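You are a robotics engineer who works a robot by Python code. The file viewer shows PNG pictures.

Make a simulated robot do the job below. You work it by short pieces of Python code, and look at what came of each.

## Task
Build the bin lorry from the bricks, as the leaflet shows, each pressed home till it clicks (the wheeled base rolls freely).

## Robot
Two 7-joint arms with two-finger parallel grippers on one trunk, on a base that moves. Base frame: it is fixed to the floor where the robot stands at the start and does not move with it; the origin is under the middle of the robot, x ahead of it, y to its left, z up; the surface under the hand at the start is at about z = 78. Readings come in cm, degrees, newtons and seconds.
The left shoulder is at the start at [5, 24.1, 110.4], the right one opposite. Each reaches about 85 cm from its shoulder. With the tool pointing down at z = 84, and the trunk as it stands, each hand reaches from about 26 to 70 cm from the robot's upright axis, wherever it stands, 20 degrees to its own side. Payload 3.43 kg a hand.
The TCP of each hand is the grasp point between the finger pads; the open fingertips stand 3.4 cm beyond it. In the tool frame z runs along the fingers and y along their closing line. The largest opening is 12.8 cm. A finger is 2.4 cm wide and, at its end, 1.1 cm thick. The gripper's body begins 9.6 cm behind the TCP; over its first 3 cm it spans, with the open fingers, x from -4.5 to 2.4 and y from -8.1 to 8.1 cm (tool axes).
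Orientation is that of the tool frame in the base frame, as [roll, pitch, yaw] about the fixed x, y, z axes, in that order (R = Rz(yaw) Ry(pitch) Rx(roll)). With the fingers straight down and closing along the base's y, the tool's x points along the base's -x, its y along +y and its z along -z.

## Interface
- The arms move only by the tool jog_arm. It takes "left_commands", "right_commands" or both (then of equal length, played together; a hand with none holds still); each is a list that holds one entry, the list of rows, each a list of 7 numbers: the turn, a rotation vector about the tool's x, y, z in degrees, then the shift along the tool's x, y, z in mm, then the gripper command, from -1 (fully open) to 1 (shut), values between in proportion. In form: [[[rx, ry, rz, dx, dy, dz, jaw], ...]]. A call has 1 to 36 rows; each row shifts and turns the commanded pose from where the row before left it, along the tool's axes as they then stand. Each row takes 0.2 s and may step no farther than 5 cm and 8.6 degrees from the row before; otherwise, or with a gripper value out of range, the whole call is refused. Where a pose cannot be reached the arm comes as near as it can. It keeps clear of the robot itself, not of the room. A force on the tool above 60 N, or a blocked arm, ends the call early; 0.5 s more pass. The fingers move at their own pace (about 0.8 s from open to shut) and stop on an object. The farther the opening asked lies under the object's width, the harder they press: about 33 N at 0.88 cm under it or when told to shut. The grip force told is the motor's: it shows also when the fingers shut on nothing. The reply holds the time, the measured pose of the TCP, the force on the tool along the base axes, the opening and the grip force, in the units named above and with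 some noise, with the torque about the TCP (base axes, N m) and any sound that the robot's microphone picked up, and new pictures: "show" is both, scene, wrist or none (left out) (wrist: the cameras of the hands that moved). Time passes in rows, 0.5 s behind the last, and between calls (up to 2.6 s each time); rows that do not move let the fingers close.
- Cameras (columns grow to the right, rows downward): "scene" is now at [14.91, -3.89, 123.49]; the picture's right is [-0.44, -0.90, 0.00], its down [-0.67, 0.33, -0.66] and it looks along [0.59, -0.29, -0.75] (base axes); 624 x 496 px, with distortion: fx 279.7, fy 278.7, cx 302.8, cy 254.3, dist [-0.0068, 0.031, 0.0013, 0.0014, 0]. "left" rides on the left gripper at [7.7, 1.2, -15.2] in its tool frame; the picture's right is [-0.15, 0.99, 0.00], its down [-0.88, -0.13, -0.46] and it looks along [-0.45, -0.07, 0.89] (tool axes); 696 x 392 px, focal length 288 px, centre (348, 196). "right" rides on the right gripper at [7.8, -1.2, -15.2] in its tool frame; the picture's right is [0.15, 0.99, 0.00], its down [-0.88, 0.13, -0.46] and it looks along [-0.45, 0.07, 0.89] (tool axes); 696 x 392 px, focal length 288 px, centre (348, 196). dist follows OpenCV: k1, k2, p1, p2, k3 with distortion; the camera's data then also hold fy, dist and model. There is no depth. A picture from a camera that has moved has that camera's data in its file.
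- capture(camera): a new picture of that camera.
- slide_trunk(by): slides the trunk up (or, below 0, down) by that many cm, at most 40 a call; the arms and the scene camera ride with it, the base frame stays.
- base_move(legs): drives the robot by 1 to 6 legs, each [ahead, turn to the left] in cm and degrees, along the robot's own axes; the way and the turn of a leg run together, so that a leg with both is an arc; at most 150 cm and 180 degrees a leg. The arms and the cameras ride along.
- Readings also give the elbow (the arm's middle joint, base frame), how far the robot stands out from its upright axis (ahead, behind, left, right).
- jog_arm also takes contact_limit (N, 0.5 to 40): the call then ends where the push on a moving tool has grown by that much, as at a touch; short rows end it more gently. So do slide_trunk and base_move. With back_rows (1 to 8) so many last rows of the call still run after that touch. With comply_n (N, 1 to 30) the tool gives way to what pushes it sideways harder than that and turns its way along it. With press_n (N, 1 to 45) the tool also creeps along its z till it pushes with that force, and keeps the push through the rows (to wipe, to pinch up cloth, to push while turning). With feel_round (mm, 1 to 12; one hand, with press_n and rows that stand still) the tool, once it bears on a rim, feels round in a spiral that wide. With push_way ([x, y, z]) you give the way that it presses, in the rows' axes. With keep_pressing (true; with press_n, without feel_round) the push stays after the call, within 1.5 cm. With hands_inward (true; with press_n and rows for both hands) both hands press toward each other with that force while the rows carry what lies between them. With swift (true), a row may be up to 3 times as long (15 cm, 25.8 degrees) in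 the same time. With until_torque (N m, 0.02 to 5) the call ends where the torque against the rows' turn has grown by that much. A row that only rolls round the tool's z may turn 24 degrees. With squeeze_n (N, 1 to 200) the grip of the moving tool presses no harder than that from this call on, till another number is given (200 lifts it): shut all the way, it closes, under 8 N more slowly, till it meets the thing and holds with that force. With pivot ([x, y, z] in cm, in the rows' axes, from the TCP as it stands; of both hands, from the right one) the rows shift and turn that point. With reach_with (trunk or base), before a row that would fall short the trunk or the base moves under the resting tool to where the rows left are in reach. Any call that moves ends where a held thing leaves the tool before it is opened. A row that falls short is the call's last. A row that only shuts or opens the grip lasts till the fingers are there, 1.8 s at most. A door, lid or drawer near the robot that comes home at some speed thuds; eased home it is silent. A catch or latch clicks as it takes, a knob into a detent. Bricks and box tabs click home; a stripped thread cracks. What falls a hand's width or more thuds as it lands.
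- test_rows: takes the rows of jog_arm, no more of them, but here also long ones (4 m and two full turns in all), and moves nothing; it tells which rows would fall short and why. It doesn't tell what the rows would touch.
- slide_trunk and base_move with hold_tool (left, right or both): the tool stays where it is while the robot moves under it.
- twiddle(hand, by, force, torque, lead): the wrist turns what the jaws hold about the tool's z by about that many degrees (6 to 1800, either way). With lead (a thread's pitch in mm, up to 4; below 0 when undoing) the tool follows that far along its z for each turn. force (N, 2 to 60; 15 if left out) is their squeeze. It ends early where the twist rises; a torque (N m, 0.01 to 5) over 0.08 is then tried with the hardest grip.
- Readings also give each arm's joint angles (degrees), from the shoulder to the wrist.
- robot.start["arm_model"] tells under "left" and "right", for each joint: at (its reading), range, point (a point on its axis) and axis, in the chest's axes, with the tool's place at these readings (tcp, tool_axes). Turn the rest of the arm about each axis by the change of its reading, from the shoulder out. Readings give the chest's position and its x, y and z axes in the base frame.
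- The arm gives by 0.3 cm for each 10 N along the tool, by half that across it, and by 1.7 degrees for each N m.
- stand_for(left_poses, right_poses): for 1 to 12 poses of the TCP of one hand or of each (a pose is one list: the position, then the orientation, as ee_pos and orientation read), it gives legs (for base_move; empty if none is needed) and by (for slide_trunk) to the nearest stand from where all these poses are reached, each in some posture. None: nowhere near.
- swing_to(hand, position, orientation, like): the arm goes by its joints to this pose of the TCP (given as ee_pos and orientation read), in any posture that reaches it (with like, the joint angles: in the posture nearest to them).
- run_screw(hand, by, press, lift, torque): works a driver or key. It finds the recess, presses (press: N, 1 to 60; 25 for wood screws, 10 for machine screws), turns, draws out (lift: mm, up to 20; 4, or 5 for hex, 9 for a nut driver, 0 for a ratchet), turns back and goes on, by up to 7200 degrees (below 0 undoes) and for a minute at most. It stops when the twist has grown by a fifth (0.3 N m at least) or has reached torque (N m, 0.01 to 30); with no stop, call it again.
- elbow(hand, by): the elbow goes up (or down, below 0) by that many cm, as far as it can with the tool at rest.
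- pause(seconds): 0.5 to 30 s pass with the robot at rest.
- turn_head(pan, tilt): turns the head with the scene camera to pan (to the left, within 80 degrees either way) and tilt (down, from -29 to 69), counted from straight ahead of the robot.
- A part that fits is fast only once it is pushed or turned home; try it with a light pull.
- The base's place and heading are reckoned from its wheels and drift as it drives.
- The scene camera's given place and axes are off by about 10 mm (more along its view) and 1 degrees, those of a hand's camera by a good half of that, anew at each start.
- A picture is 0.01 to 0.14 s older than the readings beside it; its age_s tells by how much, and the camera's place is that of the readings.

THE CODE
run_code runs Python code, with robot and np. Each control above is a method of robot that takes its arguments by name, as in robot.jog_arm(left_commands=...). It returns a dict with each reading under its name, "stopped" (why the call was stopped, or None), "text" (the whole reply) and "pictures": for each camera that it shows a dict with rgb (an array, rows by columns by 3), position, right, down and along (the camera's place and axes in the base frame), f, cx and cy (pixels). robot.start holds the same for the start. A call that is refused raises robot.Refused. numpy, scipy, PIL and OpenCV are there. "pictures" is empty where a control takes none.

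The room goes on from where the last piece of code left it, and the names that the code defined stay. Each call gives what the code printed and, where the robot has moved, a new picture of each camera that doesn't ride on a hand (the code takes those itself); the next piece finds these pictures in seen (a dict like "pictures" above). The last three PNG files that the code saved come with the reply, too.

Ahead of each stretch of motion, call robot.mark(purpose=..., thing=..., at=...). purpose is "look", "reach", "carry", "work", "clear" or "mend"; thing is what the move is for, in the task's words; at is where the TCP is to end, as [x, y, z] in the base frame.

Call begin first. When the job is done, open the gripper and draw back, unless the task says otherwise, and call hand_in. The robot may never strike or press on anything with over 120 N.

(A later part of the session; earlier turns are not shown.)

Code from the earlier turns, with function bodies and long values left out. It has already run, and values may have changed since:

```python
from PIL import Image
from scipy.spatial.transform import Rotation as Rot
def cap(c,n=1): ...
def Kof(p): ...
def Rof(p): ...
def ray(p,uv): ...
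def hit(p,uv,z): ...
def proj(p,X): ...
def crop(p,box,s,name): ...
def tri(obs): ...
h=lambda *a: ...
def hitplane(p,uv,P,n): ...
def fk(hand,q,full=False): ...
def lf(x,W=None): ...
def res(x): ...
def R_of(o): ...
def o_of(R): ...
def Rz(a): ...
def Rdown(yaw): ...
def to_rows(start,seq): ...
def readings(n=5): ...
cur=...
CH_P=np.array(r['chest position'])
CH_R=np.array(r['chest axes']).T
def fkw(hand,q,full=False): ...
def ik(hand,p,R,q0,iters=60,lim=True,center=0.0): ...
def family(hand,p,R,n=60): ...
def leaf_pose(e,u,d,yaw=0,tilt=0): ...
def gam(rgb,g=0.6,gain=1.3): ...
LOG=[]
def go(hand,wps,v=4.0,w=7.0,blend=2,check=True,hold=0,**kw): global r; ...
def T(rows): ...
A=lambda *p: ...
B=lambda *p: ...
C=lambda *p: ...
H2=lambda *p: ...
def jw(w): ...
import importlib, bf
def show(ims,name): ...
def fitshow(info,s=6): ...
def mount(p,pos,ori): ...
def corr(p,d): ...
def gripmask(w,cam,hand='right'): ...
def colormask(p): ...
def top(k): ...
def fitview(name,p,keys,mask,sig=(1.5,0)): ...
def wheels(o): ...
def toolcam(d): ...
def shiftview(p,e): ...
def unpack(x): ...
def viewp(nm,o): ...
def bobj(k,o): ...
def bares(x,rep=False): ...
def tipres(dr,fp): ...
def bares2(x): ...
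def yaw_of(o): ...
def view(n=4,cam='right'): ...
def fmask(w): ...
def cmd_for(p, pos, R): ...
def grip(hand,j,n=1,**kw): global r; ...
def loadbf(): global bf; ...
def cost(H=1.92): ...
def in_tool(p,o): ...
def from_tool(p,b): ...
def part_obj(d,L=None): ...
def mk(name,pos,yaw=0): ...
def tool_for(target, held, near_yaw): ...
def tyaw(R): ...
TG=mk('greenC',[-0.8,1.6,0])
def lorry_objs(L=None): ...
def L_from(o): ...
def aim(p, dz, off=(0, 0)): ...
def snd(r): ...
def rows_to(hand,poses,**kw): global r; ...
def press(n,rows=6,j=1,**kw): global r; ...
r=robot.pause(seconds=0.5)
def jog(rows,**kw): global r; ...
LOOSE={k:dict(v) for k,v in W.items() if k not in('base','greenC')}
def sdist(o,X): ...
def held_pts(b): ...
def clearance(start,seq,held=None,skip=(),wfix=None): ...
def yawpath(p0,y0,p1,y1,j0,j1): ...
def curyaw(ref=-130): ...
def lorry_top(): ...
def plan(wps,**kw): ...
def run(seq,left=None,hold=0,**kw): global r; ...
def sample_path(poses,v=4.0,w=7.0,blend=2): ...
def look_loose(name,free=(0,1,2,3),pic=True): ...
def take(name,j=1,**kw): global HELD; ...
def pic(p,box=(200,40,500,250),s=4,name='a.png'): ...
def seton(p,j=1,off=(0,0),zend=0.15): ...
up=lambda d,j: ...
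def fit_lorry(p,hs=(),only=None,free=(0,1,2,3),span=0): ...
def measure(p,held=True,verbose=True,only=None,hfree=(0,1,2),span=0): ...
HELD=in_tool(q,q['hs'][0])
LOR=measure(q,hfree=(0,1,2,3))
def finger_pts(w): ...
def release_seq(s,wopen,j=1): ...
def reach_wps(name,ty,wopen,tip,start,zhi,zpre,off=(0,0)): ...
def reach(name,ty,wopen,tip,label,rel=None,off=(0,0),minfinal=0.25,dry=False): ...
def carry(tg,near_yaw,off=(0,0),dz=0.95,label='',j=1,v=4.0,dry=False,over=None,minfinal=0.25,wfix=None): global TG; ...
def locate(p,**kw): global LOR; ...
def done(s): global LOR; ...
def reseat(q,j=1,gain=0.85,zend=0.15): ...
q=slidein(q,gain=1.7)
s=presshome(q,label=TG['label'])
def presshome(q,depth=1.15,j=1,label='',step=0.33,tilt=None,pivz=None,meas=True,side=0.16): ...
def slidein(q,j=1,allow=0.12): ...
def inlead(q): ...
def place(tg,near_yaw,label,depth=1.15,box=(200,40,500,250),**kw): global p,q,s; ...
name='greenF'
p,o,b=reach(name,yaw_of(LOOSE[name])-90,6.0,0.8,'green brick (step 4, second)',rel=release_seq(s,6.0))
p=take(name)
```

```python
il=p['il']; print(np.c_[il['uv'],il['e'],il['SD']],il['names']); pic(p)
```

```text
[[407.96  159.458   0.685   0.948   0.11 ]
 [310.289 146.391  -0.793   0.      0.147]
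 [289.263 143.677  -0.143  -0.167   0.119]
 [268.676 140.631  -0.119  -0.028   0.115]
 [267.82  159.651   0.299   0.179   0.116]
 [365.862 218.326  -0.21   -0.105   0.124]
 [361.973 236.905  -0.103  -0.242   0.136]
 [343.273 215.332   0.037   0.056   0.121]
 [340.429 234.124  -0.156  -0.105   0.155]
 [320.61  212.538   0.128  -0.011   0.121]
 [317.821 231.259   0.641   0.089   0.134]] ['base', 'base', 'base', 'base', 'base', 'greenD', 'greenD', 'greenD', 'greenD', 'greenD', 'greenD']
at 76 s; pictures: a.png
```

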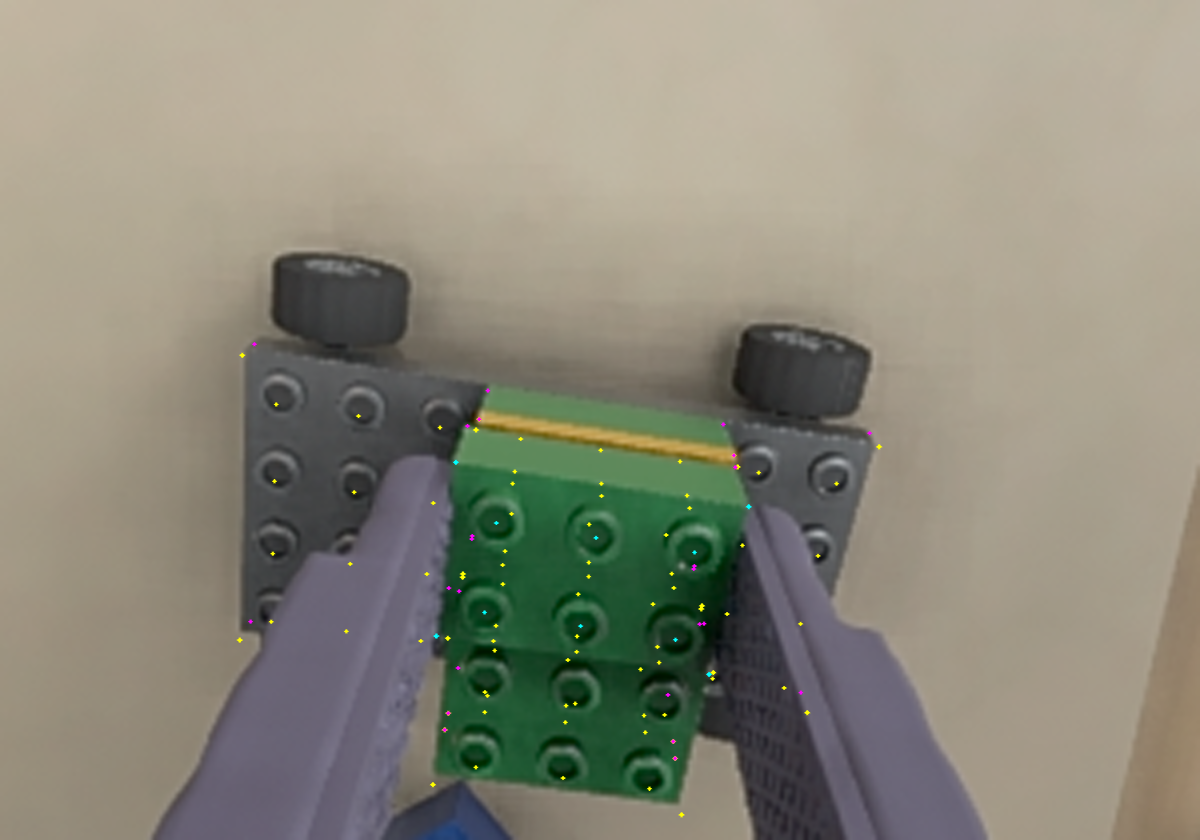

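```python
lib=open('bf.py').read()
lib=lib.replace("X0=[];UV=[];SD=[];NM=[]","X0=[];UV=[];SD=[];NM=[];QL=[]").replace("NM.append(o['name'])","NM.append(o['name']);QL.append(f[2])").replace("names=NM,","names=NM,q=np.array(QL),")
open('bf.py','w').write(lib); loadbf()
def score(il):
    g=np.linalg.norm(il['e'],axis=1)<0.35
    return float((g*np.clip(il['q']-0.5,0,1)).sum()-0.3*(~g).sum())
def fit_lorry(p,hs=(),only=None,free=(0,1,2,3),span=0,L0=None):
    L0=L0 or LOR; res=[]
    starts=[(0,0),(0,-.25),(0,.25),(.25,0),(-.25,0),(.25,.25),(.25,-.25),(-.25,.25),(-.25,-.25),(.5,0),(-.5,0)]+[(s*d,v) for d in np.arange(.5,span+.01,.25) for s in(1,-1) for v in(-.2,0,.2)]
    for i,(du,dv) in enumerate(starts):
        L=dict(t=L0['t']+L0['R']@[du,dv,0],R=L0['R'])
        ls,x,il=bf.stud_pose(p,lorry_objs(L),hs,mask=p['mask'],free=free,only=only,rounds=3,prior=np.array([1,.5,2,.2,.5,.5])[list(free)])
        if ls is None: continue
        res.append((score(il),i,ls,il))
        if il['rms']<0.16 and il['n']>=6 and np.median(il['q'])>0.82 and span==0: break
    if not res: return None,None
    b=max(res,key=lambda t:t[0]); print('starts',[(i,round(s_,1),round(il['rms'],2),round(float(np.median(il['q'])),2)) for s_,i,_,il in res][:12])
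    return b[2:]
locate(p); pic(p)
```

```text
held n 6 rms 0.08 in tool [0.069 0.037 4.169] (was [0.066 0.026 4.169] )
starts [(0, 1.6, 0.36, 0.82), (1, 3.4, 0.12, 0.9)]
lorry moved [-0.163 -0.176 -0.046] n 11 rms 0.12 sd [0.004 0.007 0.05  0.014] at [ 67.4   -31.178  82.135] yaw 161.68
held - seat (lorry frame) [ 0.143 -0.15   0.777] yaw -0.43
at 76 s; pictures: a.png
```

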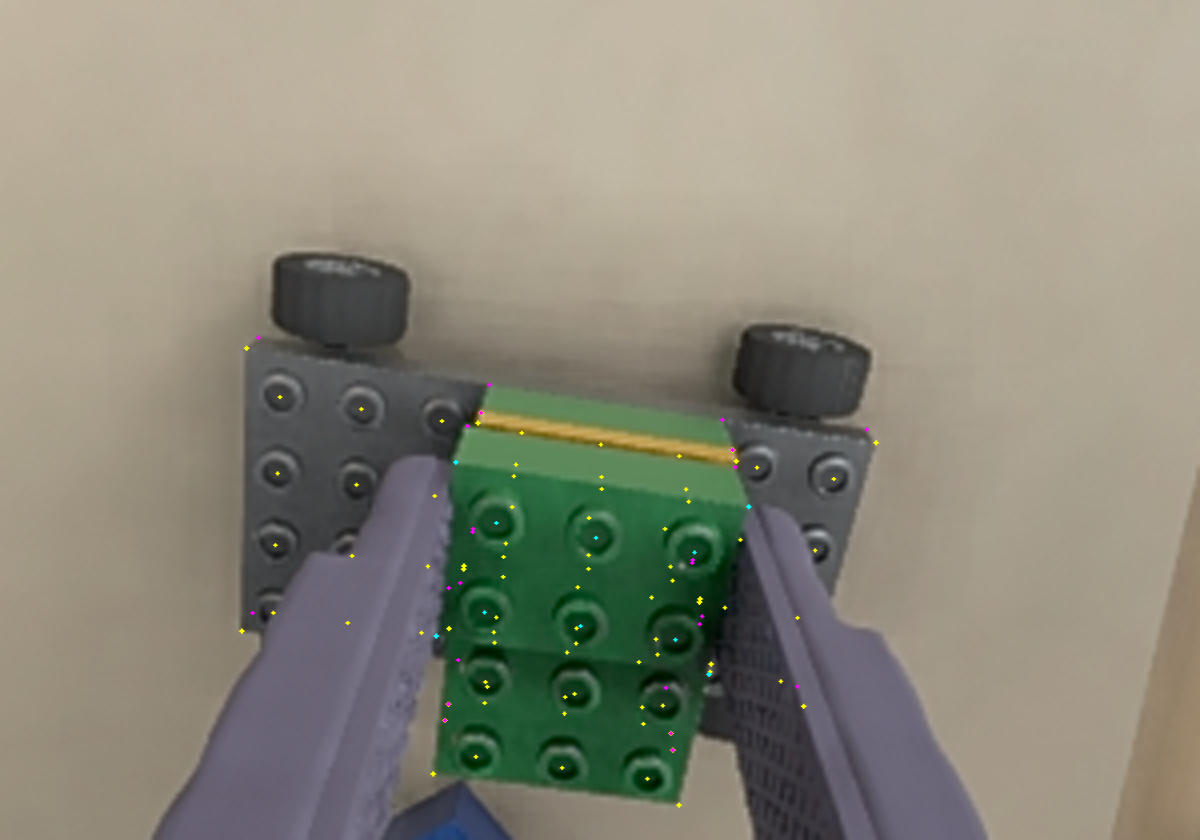

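```python
def finish(label,depth=1.15,box=(200,40,500,250),off=(-0.01,-0.01)):
    global p,q,s
    assert p['il']['rms']<0.25 and p['il']['n']>=4 and np.abs(p['e'][:2]).max()<0.9 and abs(p['ey'])<2
    q=seton(p,zend=0.2,off=off)
    if not inlead(q) and abs(q['e'][0])<0.05 and abs(q['e'][1])<0.2 and q['e'][2]<0.55 and abs(q['e'][1])>0.04: q=slidein(q)
    pic(q,box); assert inlead(q)
    s=presshome(q,depth=depth,label=label); pic(s,box); print('CLICK',s['click'])
def place(tg,near_yaw,label,depth=1.15,box=(200,40,500,250),**kw):
    global p
    p=carry(tg,near_yaw,label=label,**kw); pic(p,box); finish(label,depth,box)
finish(TG['label'])
```

```text
t 76.7 stopped None pos [68.53, -29.99, 89.31] [-179.8, 0.2, 71.8] F [0.2, 0.1, 2.5] M [-0.03, 0.0, -0.05] w 4.64 []
held n 6 rms 0.07 in tool [0.072 0.035 4.163] (was [0.066 0.026 4.169] )
starts [(0, 4.0, 0.11, 0.87)]
lorry moved [-0.079  0.016 -0.026] n 11 rms 0.11 sd [0.004 0.007 0.051 0.014] at [ 67.469 -31.218  82.155] yaw 162.03
held - seat (lorry frame) [-0.019 -0.017  0.374] yaw -0.37
t 78.0 stopped None pos [68.74, -30.04, 88.97] [-180.0, -0.1, 71.9] F [-0.4, 0.1, 20.1] M [-0.05, -0.07, -0.02] w 4.64 ['heard: click']
held n 6 rms 0.05 in tool [0.073 0.037 4.161] (was [0.066 0.026 4.169] )
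starts [(0, 4.1, 0.1, 0.87)]
lorry moved [-0.137  0.073 -0.02 ] n 11 rms 0.10 sd [0.004 0.007 0.05  0.013] at [ 67.507 -31.29   82.161] yaw 161.98
held - seat (lorry frame) [-0.02  -0.011  0.011] yaw -0.19
lean [ 0.196 -0.039  0.   ]
CLICK True
at 78 s; pictures: scene, a.png
```

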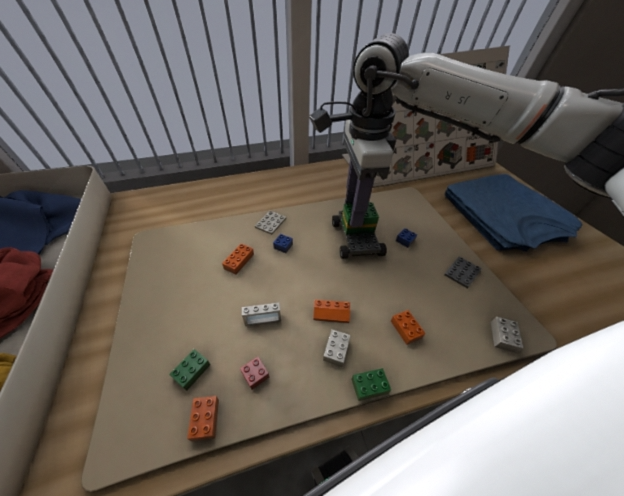

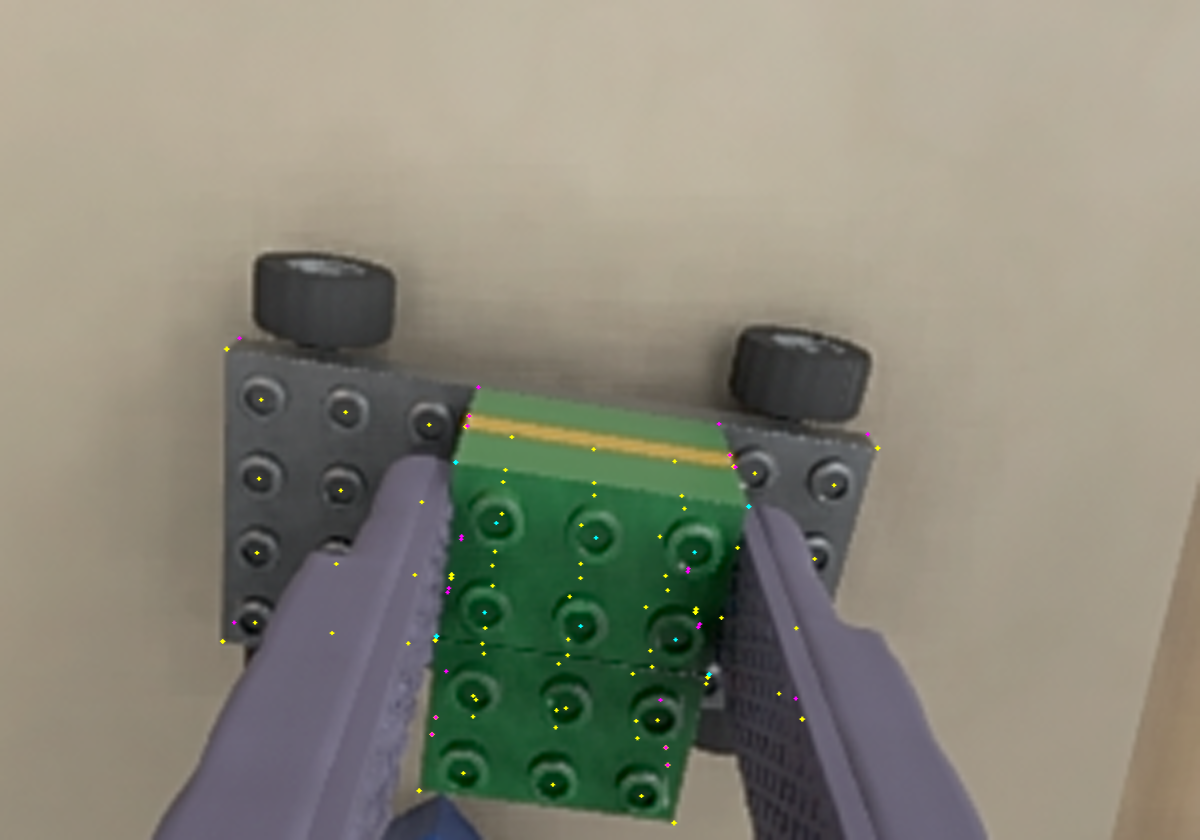

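```python
done(s); sPrev=s
def pose6(name,ty,z=83.3): return [*LOOSE[name]['t'][:2],z,*o_of(Rdown(ty))]
def testpose(name,ty):
    c=cur['right']; tp=np.r_[LOOSE[name]['t'][:2],83.3]
    wps=[(np.r_[c[0][:2],95],c[1],0)]+yawpath(np.r_[c[0][:2],95],curyaw(),np.r_[tp[:2],90],ty,0,0)+[(tp,Rdown(ty),0)]
    seq=sample_path([c]+wps,4.5,8,0.5)
    return robot.test_rows(right_commands=[to_rows(c,seq)])['text']
for name,tys in (('greenA',(-191.6,-11.6)),('orangeA',(-181.9,-1.9)),('whiteA',(-221.1,-41.1)),('whiteB',(-222.9,-42.9)),('slope',(-209.2,-29.2)),('wplate',(-142.6,)),('orange4',(-141.9,))):
    for ty in tys: print(name,ty,testpose(name,ty)[:420])
print(robot.stand_for(right_poses=[[float(v) for v in x] for x in [pose6('greenA',-191.6)]])['text'])
lp=[[67.5,-31.3,92,*o_of(Rdown(-108))],[72.5,-33,87,*o_of(Rdown(-198))],[63.5,-30,92,*o_of(Rdown(-18))]]
print(robot.stand_for(right_poses=[[float(v) for v in x] for x in [pose6('greenA',-191.6),pose6('orangeA',-181.9),pose6('whiteA',-41.1),pose6('whiteB',-42.9),pose6('orange4',-141.9)]+lp])['text'])
```

```text
greenA -191.6 right hand would fall short: row 12, 13, 14 (row 12: joint 4 at its end (1 is at the shoulder); short by 2.8 cm and 7.0 degrees; the last pose is in reach with the trunk moved by -20.0 cm; with reach_with the robot looks for a place from which the rows are in reach)
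greenA -11.6 right hand would fall short: row 13, 14, 15 (row 13: joint 4 at its end (1 is at the shoulder); short by 2.8 cm and 8.0 degrees; the last pose is in reach with the trunk moved by -25.0 cm; with reach_with the robot looks for a place from which the rows are in reach)
orangeA -181.9 right hand would fall short: row 12 (row 12: joint 4 at its end (1 is at the shoulder); short by 2.1 cm and 1.0 degrees; the last pose is in reach with the trunk moved by 5.0 cm; with reach_with the robot looks for a place from which the rows are in reach)
orangeA -1.9 right hand would fall short: row 16 (row 16: joint 4 at its end (1 is at the shoulder); short by 2.3 cm and 1.0 degrees; the last pose is in reach with the trunk moved by 5.0 cm; with reach_with the robot looks for a place from which the rows are in reach)
whiteA -221.1 every row is in reach
whiteA -41.1 every row is in reach
whiteB -222.9 every row is in reach
whiteB -42.9 every row is in reach
slope -209.2 every row is in reach
slope -29.2 every row is in reach
wplate -142.6 every row is in reach
orange4 -141.9 every row is in reach
legs: [[-7.5, 0.0]]
by: 0.0
legs: []
by: -20.0
at 78 s; pictures: scene
```

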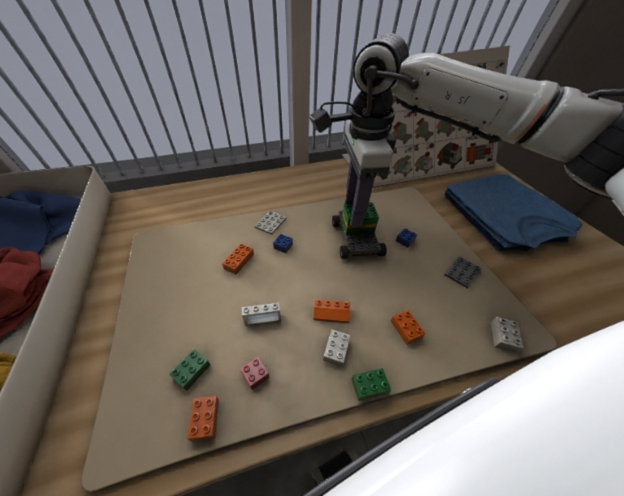

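```python
name='greenE'
p,o,b=reach(name,yaw_of(LOOSE[name])-90,6.0,0.8,'green brick (step 5, first)',rel=release_seq(sPrev,6.0))
assert abs(b['t'][0])<0.4 and abs(b['t'][1])<0.4
p=take(name)
place(mk(name,[-0.8,1.6,4.48]),-109,'green brick (step 5, first)',dz=1.05)
```

```text
extra 0 travel (1.36, 'greenF') start [(0.59, 'greenF'), (0.52, 'greenF'), (1.36, 'greenF')] end [(1.85, 'greenE'), (0.71, 'greenE'), (0.6, 'greenE'), (0.6, 'greenE')]
rows 5 t 79.9 stopped None pos [68.48, -29.58, 91.69] err [-0.01  0.04 -0.07] [-0.  -0.1  0.2] F [0.9, 0.6, 0.2] w 6.04 0.1 q [84.9, 54.1, -74.7, 90.7, -92.8, 101.1, -33.3] []
rows 14 t 83.0 stopped None pos [52.54, 7.61, 83.27] err [-0.1   0.17 -0.1 ] [-0.   0.2  0.2] F [-0.3, 0.5, -0.5] w 6.04 0.1 q [78.7, 4.5, -85.9, 98.5, -100.5, 94.8, 64.1] []
greenE [52.826  7.53  78.971] yaw -58.5 n 6 rms 0.06 in tool [0.101 0.088 4.26 ] yaw 0.19
grip 84.2 None [52.54, 7.61, 83.28] F [0.4, 0.2, -0.9] w 4.65 33.1 []
greenE [52.802  7.562 78.978] yaw -58.1 n 6 rms 0.06 in tool [0.1   0.042 4.257] yaw -0.24
extra 0 rows 15 travel (1.39, 'window') start [(2.41, 'orangeB'), (2.4, 'orangeB')] end [(4.62, 'greenF'), (1.9, 'greenF'), (1.55, 'greenF'), (1.51, 'greenD'), (0.95, 'greenD'), (0.59, 'greenD')]
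rows 16 t 87.7 stopped None pos [67.48, -32.94, 91.76] err [-0.08  0.15 -0.21] [ 0.1  0.1 -0. ] F [0.0, -0.8, -0.1] w 4.65 33.3 q [83.7, 58.7, -72.6, 91.3, -93.0, 102.0, -37.2] []
held n 6 rms 0.09 in tool [0.106 0.036 4.257] (was [0.1   0.042 4.257] )
starts [(0, 6.8, 0.13, 0.86)]
lorry moved [-0.057 -0.101  0.067] n 21 rms 0.13 sd [0.003 0.004 0.03  0.014] at [ 67.449 -31.166  82.248] yaw 162.00
held - seat (lorry frame) [0.024 0.068 0.876] yaw 0.02
t 88.7 stopped None pos [67.59, -33.08, 91.34] [180.0, 0.0, 71.6] F [-0.4, 0.3, 0.6] M [-0.01, -0.01, -0.01] w 4.65 []
held n 6 rms 0.10 in tool [0.104 0.035 4.261] (was [0.1   0.042 4.257] )
starts [(0, 6.5, 0.12, 0.86)]
lorry moved [ 0.031  0.182 -0.002] n 20 rms 0.12 sd [0.003 0.004 0.033 0.013] at [ 67.364 -31.329  82.18 ] yaw 161.91
held - seat (lorry frame) [-0.017 -0.009  0.335] yaw -0.01
t 90.1 stopped None pos [67.82, -33.1, 91.01] [180.0, 0.0, 71.5] F [0.6, 0.1, 20.6] M [-0.26, -0.07, 0.0] w 4.65 ['heard: click']
held n 6 rms 0.08 in tool [0.124 0.034 4.224] (was [0.1   0.042 4.257] )
starts [(0, 6.7, 0.1, 0.84)]
lorry moved [-0.164  0.159 -0.037] n 20 rms 0.10 sd [0.002 0.003 0.032 0.012] at [ 67.556 -31.367  82.144] yaw 161.83
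held - seat (lorry frame) [-0.015 -0.023  0.008] yaw -0.13
lean [ 0.15 -0.17 -0.  ]
CLICK True
at 90 s; pictures: scene, a.png
```

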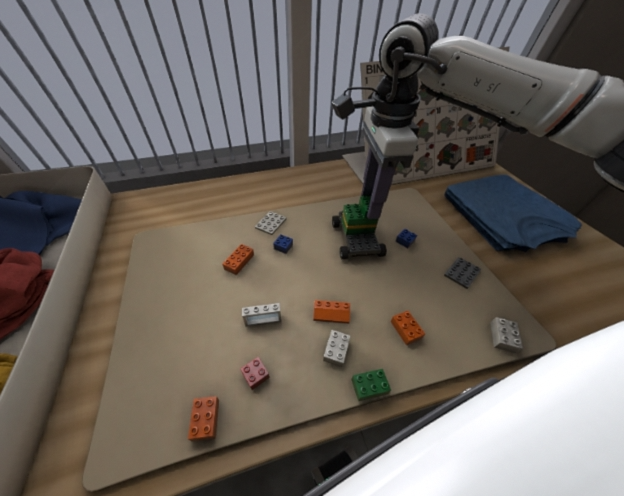

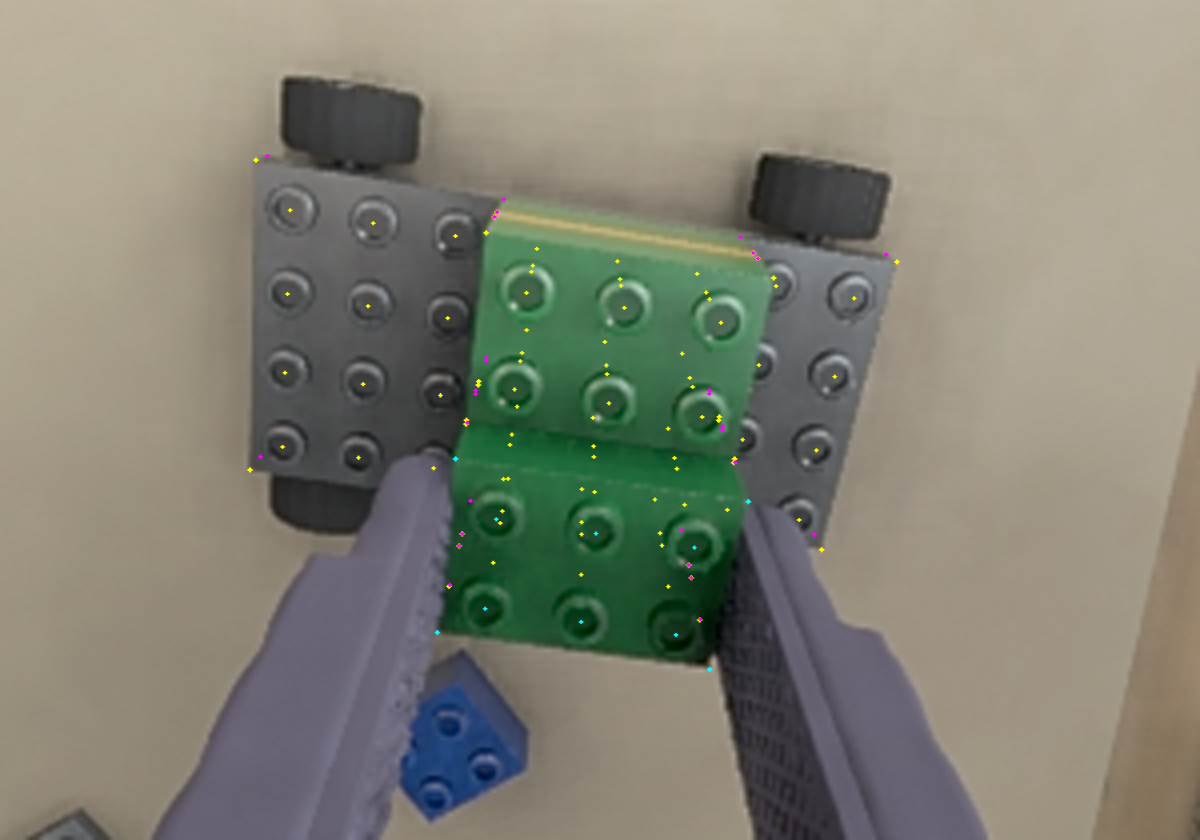

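```python
done(s)
rel=release_seq(s,6.0); up=(rel[-1][0]+[0,0,4.2],rel[-1][1],rel[-1][2])
robot.mark(purpose='clear',thing=TG['label'],at=up[0].tolist())
run(rel+sample_path([rel[-1],up],2.2,7,1))
def scene_fit(keys):
    sc=view(4,'scene'); out={}
    for k in keys:
        oo,x,info=bf.fit(sc,[LOOSE[k]],ss=2,margin=2,sig=(2,1,0)); out[k]=oo[0]['t'][:2]
    return out
def drive(d,keys,label):
    global r,CH_P,CH_R
    a=scene_fit(keys); P0_=np.array(r['chest position']); R0_=np.array(r['chest axes']).T
    robot.mark(purpose=label[0],thing=label[1],at=(cur['right'][0]+R0_[:,0]*d).tolist())
    r=robot.base_move(legs=[[d,0]]); LOG.append(r); print(r['stopped'],r['robot x, y, heading'],r['right_ee_pos'],snd(r))
    CH_P=np.array(r['chest position']); CH_R=np.array(r['chest axes']).T
    Rm=Rz(np.degrees(np.arctan2(CH_R[1,0],CH_R[0,0])-np.arctan2(R0_[1,0],R0_[0,0])))
    for hnd in cur:
        c=cur[hnd]; q_=CH_P+Rm@(c[0]-P0_); q_[2]=c[0][2]; cur[hnd]=(q_,Rm@c[1],c[2])
    print('cur',cur['right'][0])
    b=scene_fit(keys); A_=np.array([a[k] for k in keys]); B_=np.array([b[k] for k in keys]); print((B_-A_).round(2).tolist())
    ca,cb=A_.mean(0),B_.mean(0); Hm=(A_-ca).T@(B_-cb); th=np.degrees(np.arctan2(Hm[0,1]-Hm[1,0],Hm[0,0]+Hm[1,1])); print('shift',cb-ca,'turn',th)
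    for o in list(LOOSE.values())+[LOR]:
        o['t']=Rz(th)@(o['t']-np.r_[ca,0])+np.r_[cb,0]; o['R']=Rz(th)@o['R']
drive(-6.5,['orangeA','orangeB','whiteB','red','orange4','blueB','whiteA','gplate'],('reach','green brick (step 5, second)'))
seq=reach('greenA',yaw_of(LOOSE['greenA'])-270,6.0,0.8,'',dry=True); print(robot.test_rows(right_commands=[to_rows(cur['right'],seq)])['text'])
```

```text
rows 6 t 92.0 stopped None pos [67.57, -33.21, 95.27] err [-0.05 -0.18 -0.02] [-0.  -0.  -0.2] F [0.7, 0.0, -0.1] w 6.06 0.1 q [86.9, 57.6, -70.8, 89.8, -91.7, 106.5, -37.1] []
None [10.67, 0.03, 2.6] [61.13, -33.25, 95.17] []
cur [ 61.186 -33.325  95.292]
[[-0.1, -0.0], [-0.1, 0.0], [-0.15, -0.02], [-0.09, 0.01], [-0.08, 0.04], [-0.06, 0.02], [-0.13, 0.06], [-0.06, -0.12]]
shift [-0.095 -0.   ] turn 0.008271602458425394
extra 0 travel (3.59, 'greenE') start [(2.89, 'greenE'), (3.59, 'greenE'), (4.4, 'greenE')] end [(2.2, 'greenA'), (0.73, 'greenA'), (0.6, 'greenA'), (0.6, 'greenA')]
every row is in reach
at 93 s; pictures: scene
```

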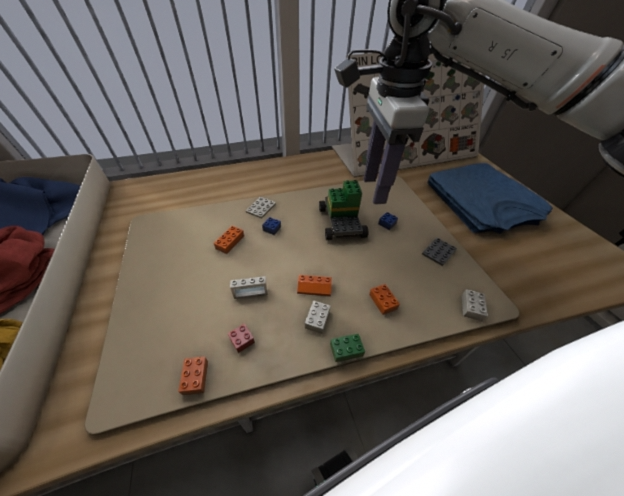

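```python
name='greenA'
p,o,b=reach(name,yaw_of(LOOSE[name])-270,6.0,0.8,'green brick (step 5, second)')
assert abs(b['t'][0])<0.4 and abs(b['t'][1])<0.4
p=take(name)
```

```text
extra 0 travel (3.59, 'greenE') start [(2.89, 'greenE'), (3.59, 'greenE'), (4.4, 'greenE')] end [(2.2, 'greenA'), (0.73, 'greenA'), (0.6, 'greenA'), (0.6, 'greenA')]
rows 16 t 96.9 stopped None pos [39.52, -16.61, 83.26] err [-0.09  0.08 -0.11] [-0.1 -0.3 -0.5] F [0.0, -0.3, 0.1] w 6.06 0.0 q [77.0, 53.8, -86.4, 141.1, -100.3, 91.6, 101.6] []
greenA [ 39.543 -16.582  79.119] yaw 78.5 n 6 rms 0.04 in tool [ 0.043 -0.024  4.196] yaw -0.42
grip 98.1 None [39.53, -16.6, 83.22] F [-0.6, 0.1, 1.0] w 4.63 33.2 []
greenA [ 39.529 -16.618  79.127] yaw 78.6 n 6 rms 0.06 in tool [0.027 0.022 4.155] yaw -0.54
at 98 s; pictures: scene
```

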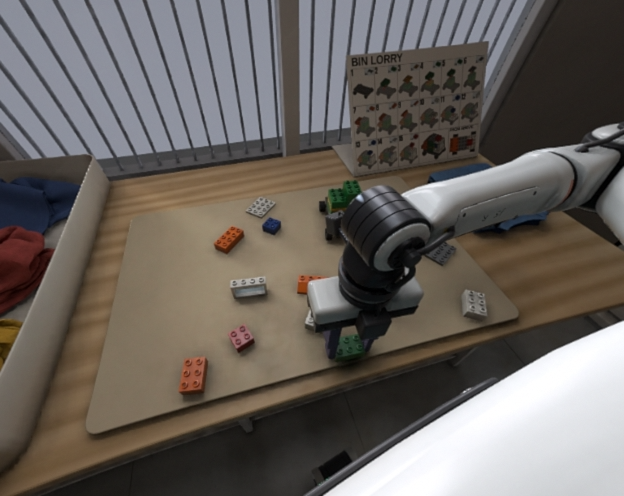

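```python
place(mk(name,[-0.8,-1.6,4.48]),-109,'green brick (step 5, second)',off=(0,-0.4),over=(0,-0.4),minfinal=0.2,dz=1.05)
```

```text
extra 0 rows 17 travel (1.71, 'greenE') start [(2.15, 'whiteB'), (2.0, 'whiteB')] end [(1.74, 'greenE'), (1.71, 'greenE'), (1.33, 'greenE'), (0.63, 'greenE'), (0.49, 'greenE'), (0.44, 'greenE')]
rows 18 t 101.8 stopped None pos [68.56, -29.63, 91.7] err [-0.11  0.06 -0.17] [ 0.1  0.2 -0.1] F [0.3, -0.3, 0.0] w 4.63 32.9 q [88.2, 43.0, -78.4, 69.6, -94.8, 99.5, -42.3] []
held n 6 rms 0.08 in tool [0.032 0.029 4.155] (was [0.027 0.022 4.155] )
starts [(0, -0.3, 0.32, 0.81), (1, 4.0, 0.12, 0.88)]
lorry moved [-0.026 -0.127  0.021] n 13 rms 0.12 sd [0.004 0.008 0.056 0.014] at [ 67.384 -31.206  82.203] yaw 162.22
held - seat (lorry frame) [ 0.051 -0.175  0.82 ] yaw -0.53
t 102.7 stopped None pos [68.62, -29.88, 91.26] [-179.7, 0.0, 71.6] F [-0.5, -0.1, 3.2] M [-0.02, -0.01, -0.02] w 4.63 []
held n 6 rms 0.09 in tool [0.023 0.03  4.172] (was [0.027 0.022 4.155] )
starts [(0, 3.8, 0.11, 0.89)]
lorry moved [0.055 0.098 0.085] n 13 rms 0.11 sd [0.004 0.008 0.05  0.014] at [ 67.302 -31.282  82.266] yaw 162.04
held - seat (lorry frame) [-0.022 -0.019  0.39 ] yaw -0.00
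t 104.1 stopped None pos [68.6, -30.03, 90.96] [180.0, -0.5, 71.5] F [0.7, 1.7, 19.7] M [0.06, 0.04, -0.04] w 4.63 ['heard: click']
held n 6 rms 0.07 in tool [0.032 0.03  4.157] (was [0.027 0.022 4.155] )
starts [(0, 4.5, 0.08, 0.87)]
lorry moved [0.039 0.032 0.057] n 13 rms 0.08 sd [0.003 0.007 0.048 0.013] at [ 67.338 -31.224  82.239] yaw 161.99
held - seat (lorry frame) [-0.023 -0.02   0.048] yaw 0.05
lean [ 0.621 -0.18   0.   ]
CLICK True
at 104 s; pictures: scene, a.png
```

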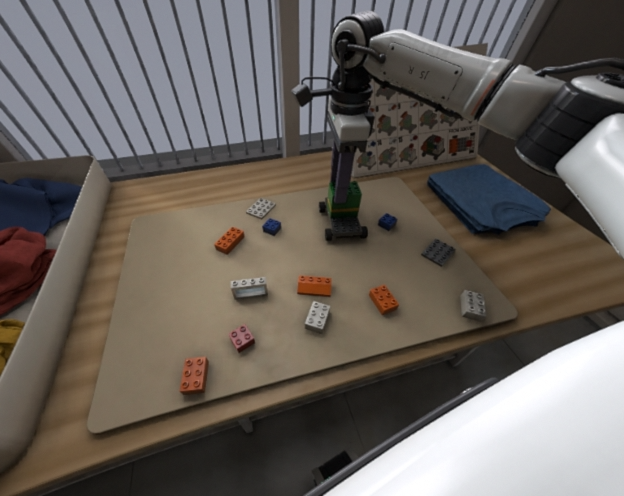

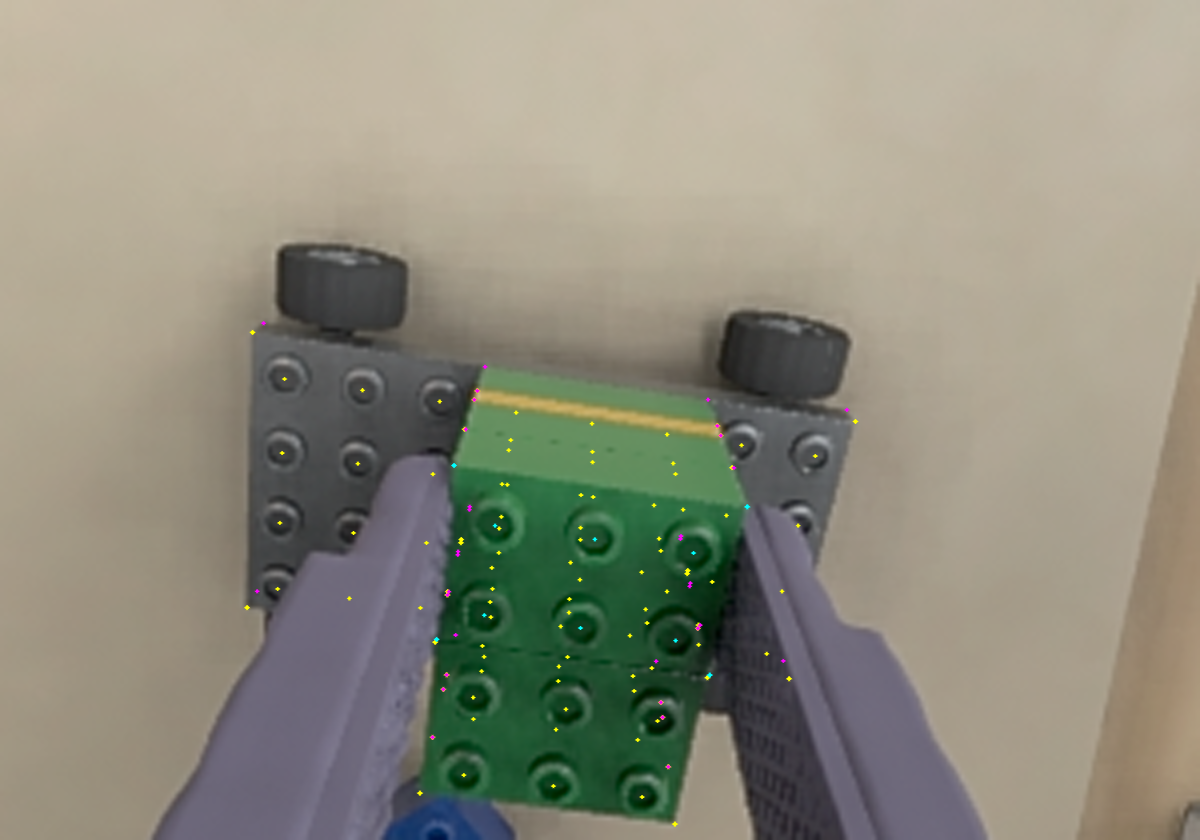

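```python
done(s)
def take_plate(name,ty,label,rel):
    global p,o,b
    p,o,b=reach(name,ty,7.5,0.4,label,rel=rel,minfinal=0.2)
    assert abs(b['t'][0])<0.4 and abs(b['t'][1])<0.35
    d=b['t'][2]-3.68
    if d>0.05:
        c=cur['right']; rows_to('right',[(c[0]-[0,0,d],c[1],c[2])]); p,o,b=look_loose(name)
    assert 3.58<b['t'][2]<3.8
    return take(name)
name='gplate'
p=take_plate(name,yaw_of(LOOSE[name])-90,'grey plate (step 6)',release_seq(s,6.0))
```

```text
extra 0 travel (1.36, 'greenE') start [(0.39, 'greenA'), (0.44, 'greenA'), (1.36, 'greenE')] end [(2.87, 'gplate'), (1.32, 'gplate'), (0.55, 'gplate'), (0.55, 'gplate')]
rows 5 t 106.4 stopped None pos [68.33, -30.09, 93.54] err [-0.15 -0.05 -0.09] [ 0.   0.  -0.3] F [0.0, -0.1, 0.1] w 6.03 0.1 q [89.8, 43.3, -77.7, 69.6, -94.3, 101.4, -42.6] []
rows 11 t 108.9 stopped None pos [50.62, -45.92, 82.76] err [-0.04 -0.03 -0.21] [ 0.2 -0.  -0.5] F [0.0, -0.1, -0.1] w 7.5 0.0 q [72.3, 86.7, -79.9, 104.1, -92.6, 82.8, -1.6] []
gplate [ 50.674 -45.993  78.972] yaw -68.0 n 12 rms 0.05 in tool [-0.006 -0.045  3.764] yaw -0.28
t 109.4 stopped None pos [50.53, -45.87, 82.59] [-179.9, -0.1, 21.8] F [0.0, 0.3, -0.5] M [-0.02, 0.02, 0.02] w 7.5 []
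gplate [ 50.68  -45.733  78.718] yaw -68.0 n 3 rms 0.25 in tool [ 0.129 -0.042  3.926] yaw -0.18
Traceback (most recent call last):
  File "code68", line 13, in <module>
    p=take_plate(name,yaw_of(LOOSE[name])-90,'grey plate (step 6)',release_seq(s,6.0))
  File "code68", line 10, in take_plate
    assert 3.58<b['t'][2]<3.8
           ^^^^^^^^^^^^^^^^^^
AssertionError
at 109 s; pictures: scene
```

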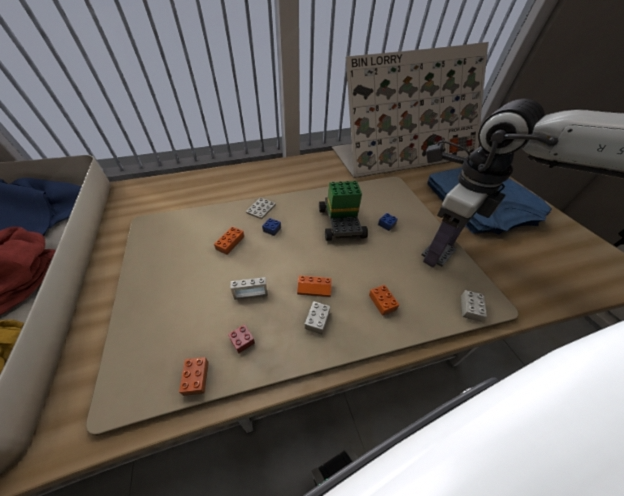

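```python
def fit_one(p,o,free=(0,1,2,3),others=()):
    res=[]; ns=len(bf.studs_local(o))
    cands=[o]
    oo,x,info=bf.fit(p,[o],others,mask=p['mask'],ss=2,sig=(2.5,1),iters=2,margin=2)
    if oo: cands.insert(0,oo[0])
    for dx in(0,-.2,.2):
        for dy in(0,-.2,.2):
            if dx or dy: cands.append(dict(o,t=o['t']+[dx,dy,0]))
    for c in cands:
        oo,x,i_=bf.stud_pose(p,[c],others,mask=p['mask'],free=free,rounds=3)
        if oo is None: continue
        res.append((score(i_),len(res),oo[0],i_))
        if i_['n']==ns and i_['rms']<0.13 and np.median(i_['q'])>0.8: break
    return max(res,key=lambda t:t[0])[2:]
def look_loose(name,free=(0,1,2,3)):
    p=view(); o,i_=fit_one(p,LOOSE[name],free); b=in_tool(p,o)
    print(name,o['t'],'yaw %.1f'%yaw_of(o),'n',i_['n'],'rms %.2f q %.2f'%(i_['rms'],np.median(i_['q'])),'in tool',b['t'],'yaw %.2f'%((yaw_of(b)+45)%90-45))
    if i_['rms']<0.2 and i_['n']>=4: LOOSE[name]=o
    return p,o,b
p,o,b=look_loose(name)
assert 3.55<b['t'][2]<3.8
p=take(name)
Image.fromarray(bf.overlay(p,[from_tool(p,HELD)],[250,90,450,240],5)).save('a.png')
```

```text
gplate [ 50.566 -45.798  79.014] yaw -67.7 n 12 rms 0.07 q 0.91 in tool [ 0.    -0.025  3.629] yaw -0.41
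grip 110.7 None [50.54, -45.87, 82.58] F [1.5, 0.7, 0.3] w 6.27 33.6 []
gplate [ 50.586 -45.847  79.059] yaw -68.1 n 12 rms 0.07 q 0.91 in tool [-0.009  0.025  3.574] yaw -0.01
at 111 s; pictures: scene, a.png
```

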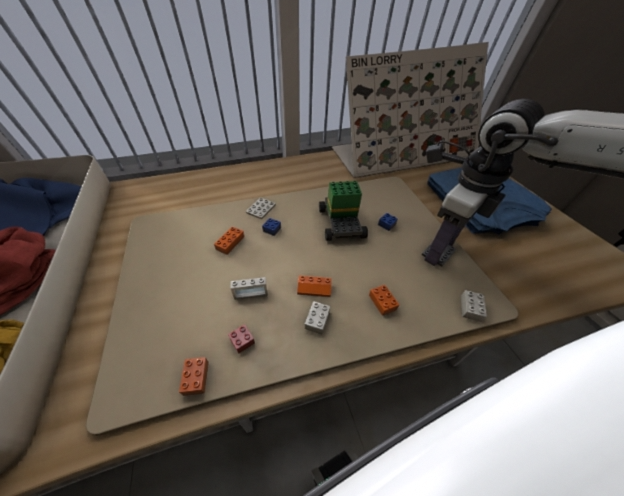

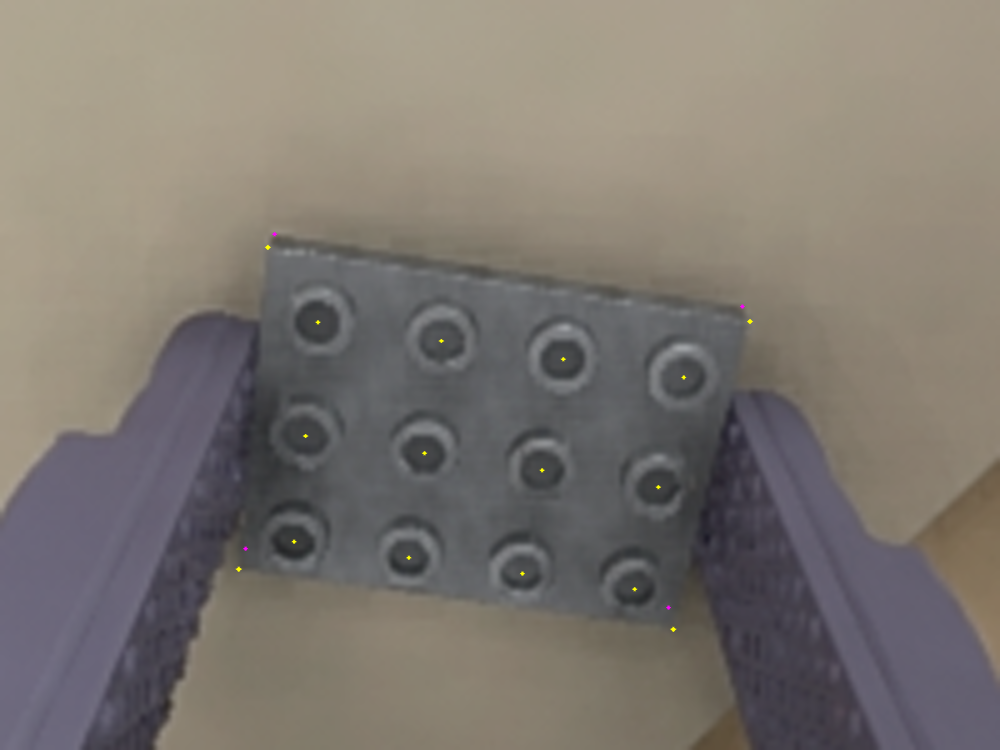

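```python
import functools
presshome.__defaults__=(1.15,1,'',0.33,None,None,True,0.09)
place(mk(name,[-0.8,0,6.4],90),-198,'grey plate (step 6)',depth=1.85,box=(220,20,480,280),dz=1.05)
```

```text
extra 0 rows 11 travel (1.51, 'greenE') start [(7.2, 'whiteA'), (7.2, 'whiteA')] end [(4.83, 'greenE'), (1.72, 'greenE'), (1.51, 'greenE'), (1.46, 'greenA'), (0.91, 'greenA'), (0.57, 'greenA')]
rows 12 t 113.4 stopped None pos [67.91, -31.5, 92.99] err [-0.06 -0.1  -0.22] [ 0.2 -0.2 -0.3] F [-0.6, 0.0, 0.1] w 6.27 32.8 q [88.7, 45.5, -76.4, 70.9, -95.0, 101.5, 45.9] []
held n 12 rms 0.06 in tool [-0.011  0.02   3.574] (was [-0.009  0.025  3.574] )
starts [(0, 1.8, 0.25, 0.83), (1, 1.3, 0.2, 0.82), (2, 1.2, 0.22, 0.83), (4, 1.7, 0.17, 0.8), (6, 1.9, 0.16, 0.82), (7, 1.8, 0.22, 0.83), (8, -0.9, 0.3, 0.44), (10, -0.9, 0.42, 0.48)]
lorry moved [-0.    -0.005  0.018] n 8 rms 0.16 sd [0.01  0.009 0.124 0.055] at [ 67.197 -31.173  82.199] yaw 161.90
held - seat (lorry frame) [0.082 0.085 0.794] yaw -0.11
t 114.4 stopped None pos [68.07, -31.25, 92.53] [-179.8, -0.3, -18.2] F [-1.0, -0.6, 5.2] M [-0.02, 0.03, 0.01] w 6.27 []
held n 12 rms 0.07 in tool [-0.019  0.022  3.591] (was [-0.009  0.025  3.574] )
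starts [(0, 2.6, 0.1, 0.84)]
lorry moved [-0.106 -0.045  0.085] n 8 rms 0.10 sd [0.009 0.009 0.117 0.048] at [ 67.311 -31.164  82.266] yaw 162.04
held - seat (lorry frame) [ 0.133 -0.031  0.4  ] yaw -0.28
Traceback (most recent call last):
  File "code70", line 4, in <module>
    place(mk(name,[-0.8,0,6.4],90),-198,'grey plate (step 6)',depth=1.85,box=(220,20,480,280),dz=1.05)
    ~~~~~^^^^^^^^^^^^^^^^^^^^^^^^^^^^^^^^^^^^^^^^^^^^^^^^^^^^^^^^^^^^^^^^^^^^^^^^^^^^^^^^^^^^^^^^^^^^^
  File "code62", line 11, in place
    p=carry(tg,near_yaw,label=label,**kw); pic(p,box); finish(label,depth,box)
                                                       ~~~~~~^^^^^^^^^^^^^^^^^
  File "code62", line 7, in finish
    pic(q,box); assert inlead(q)
                       ~~~~~~^^^
AssertionError
at 115 s; pictures: scene, a.png
```

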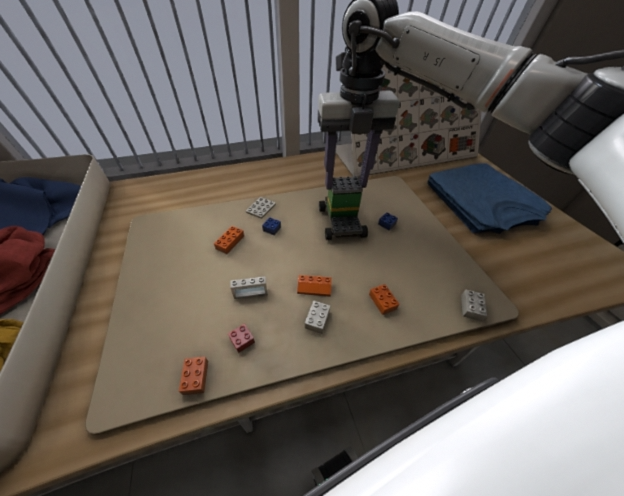

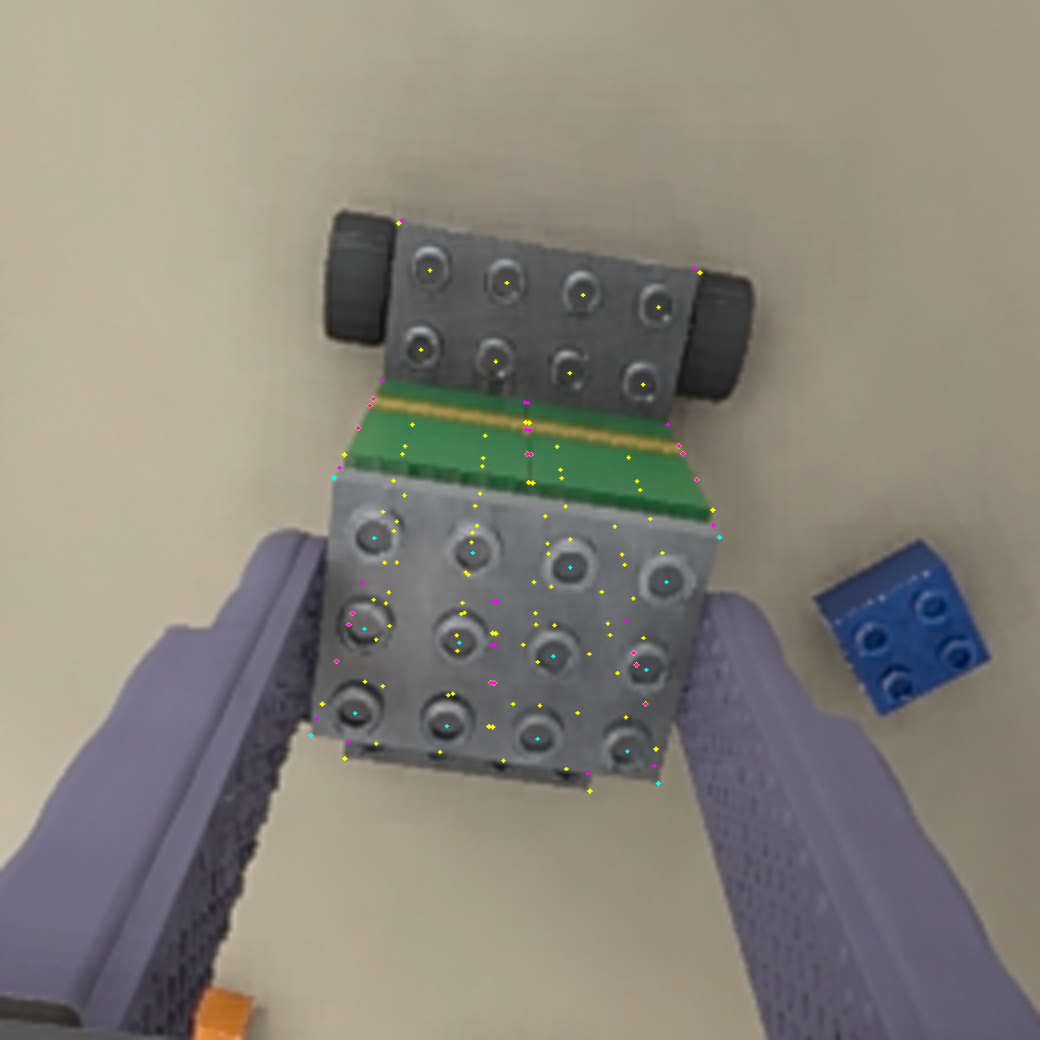

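```python
def edge_check(p,only,free=(0,1)):
    ls,x,info=bf.fit(p,lorry_objs(p['L']),p['hs'],mask=p['mask'],free=free,sig=(0,),iters=3,ss=3,margin=2,only=only)
    d=p['L']['R'].T@np.r_[x[:2],x[3]]; print('edges say lorry shifted by',d,'rms %.1f'%info['rms']); return d,info
edge_check(q,['greenE','greenA','greenD','greenF','yellow']); edge_check(p,['greenE','greenA','greenD','greenF','yellow'])
def liftshift(q,j=1,gain=0.8,z=0.62):
    c=cur['right']; d=-q['L']['R']@np.r_[q['e'][:2],0]*gain; R=Rz(-q['ey']*0.6)@c[1]
    rows_to('right',[(c[0]+[0,0,z-q['z0']],c[1],j),(c[0]+d+[0,0,z-q['z0']],R,j)])
    s=view(); measure(s); s['z0']=z; return s
robot.mark(purpose='carry',thing=TG['label'],at=q['pt'].tolist())
p=liftshift(q); edge_check(p,['greenE','greenA','greenD','greenF','yellow']);
```

```text
edges say lorry shifted by [-0.012  0.006  0.   ] rms 7.7
edges say lorry shifted by [-0.041  0.003  0.   ] rms 8.1
t 115.2 stopped None pos [67.98, -31.42, 92.74] [-179.8, 0.0, -18.3] F [-0.9, -0.4, 0.5] M [-0.02, -0.01, 0.03] w 6.27 []
held n 12 rms 0.07 in tool [-0.011  0.021  3.574] (was [-0.009  0.025  3.574] )
starts [(0, 2.7, 0.1, 0.85)]
lorry moved [-0.179  0.067  0.147] n 8 rms 0.10 sd [0.009 0.008 0.114 0.047] at [ 67.346 -31.292  82.329] yaw 161.91
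held - seat (lorry frame) [0.052 0.05  0.491] yaw -0.18
edges say lorry shifted by [-0.006  0.008  0.   ] rms 8.2
at 115 s; pictures: scene
```

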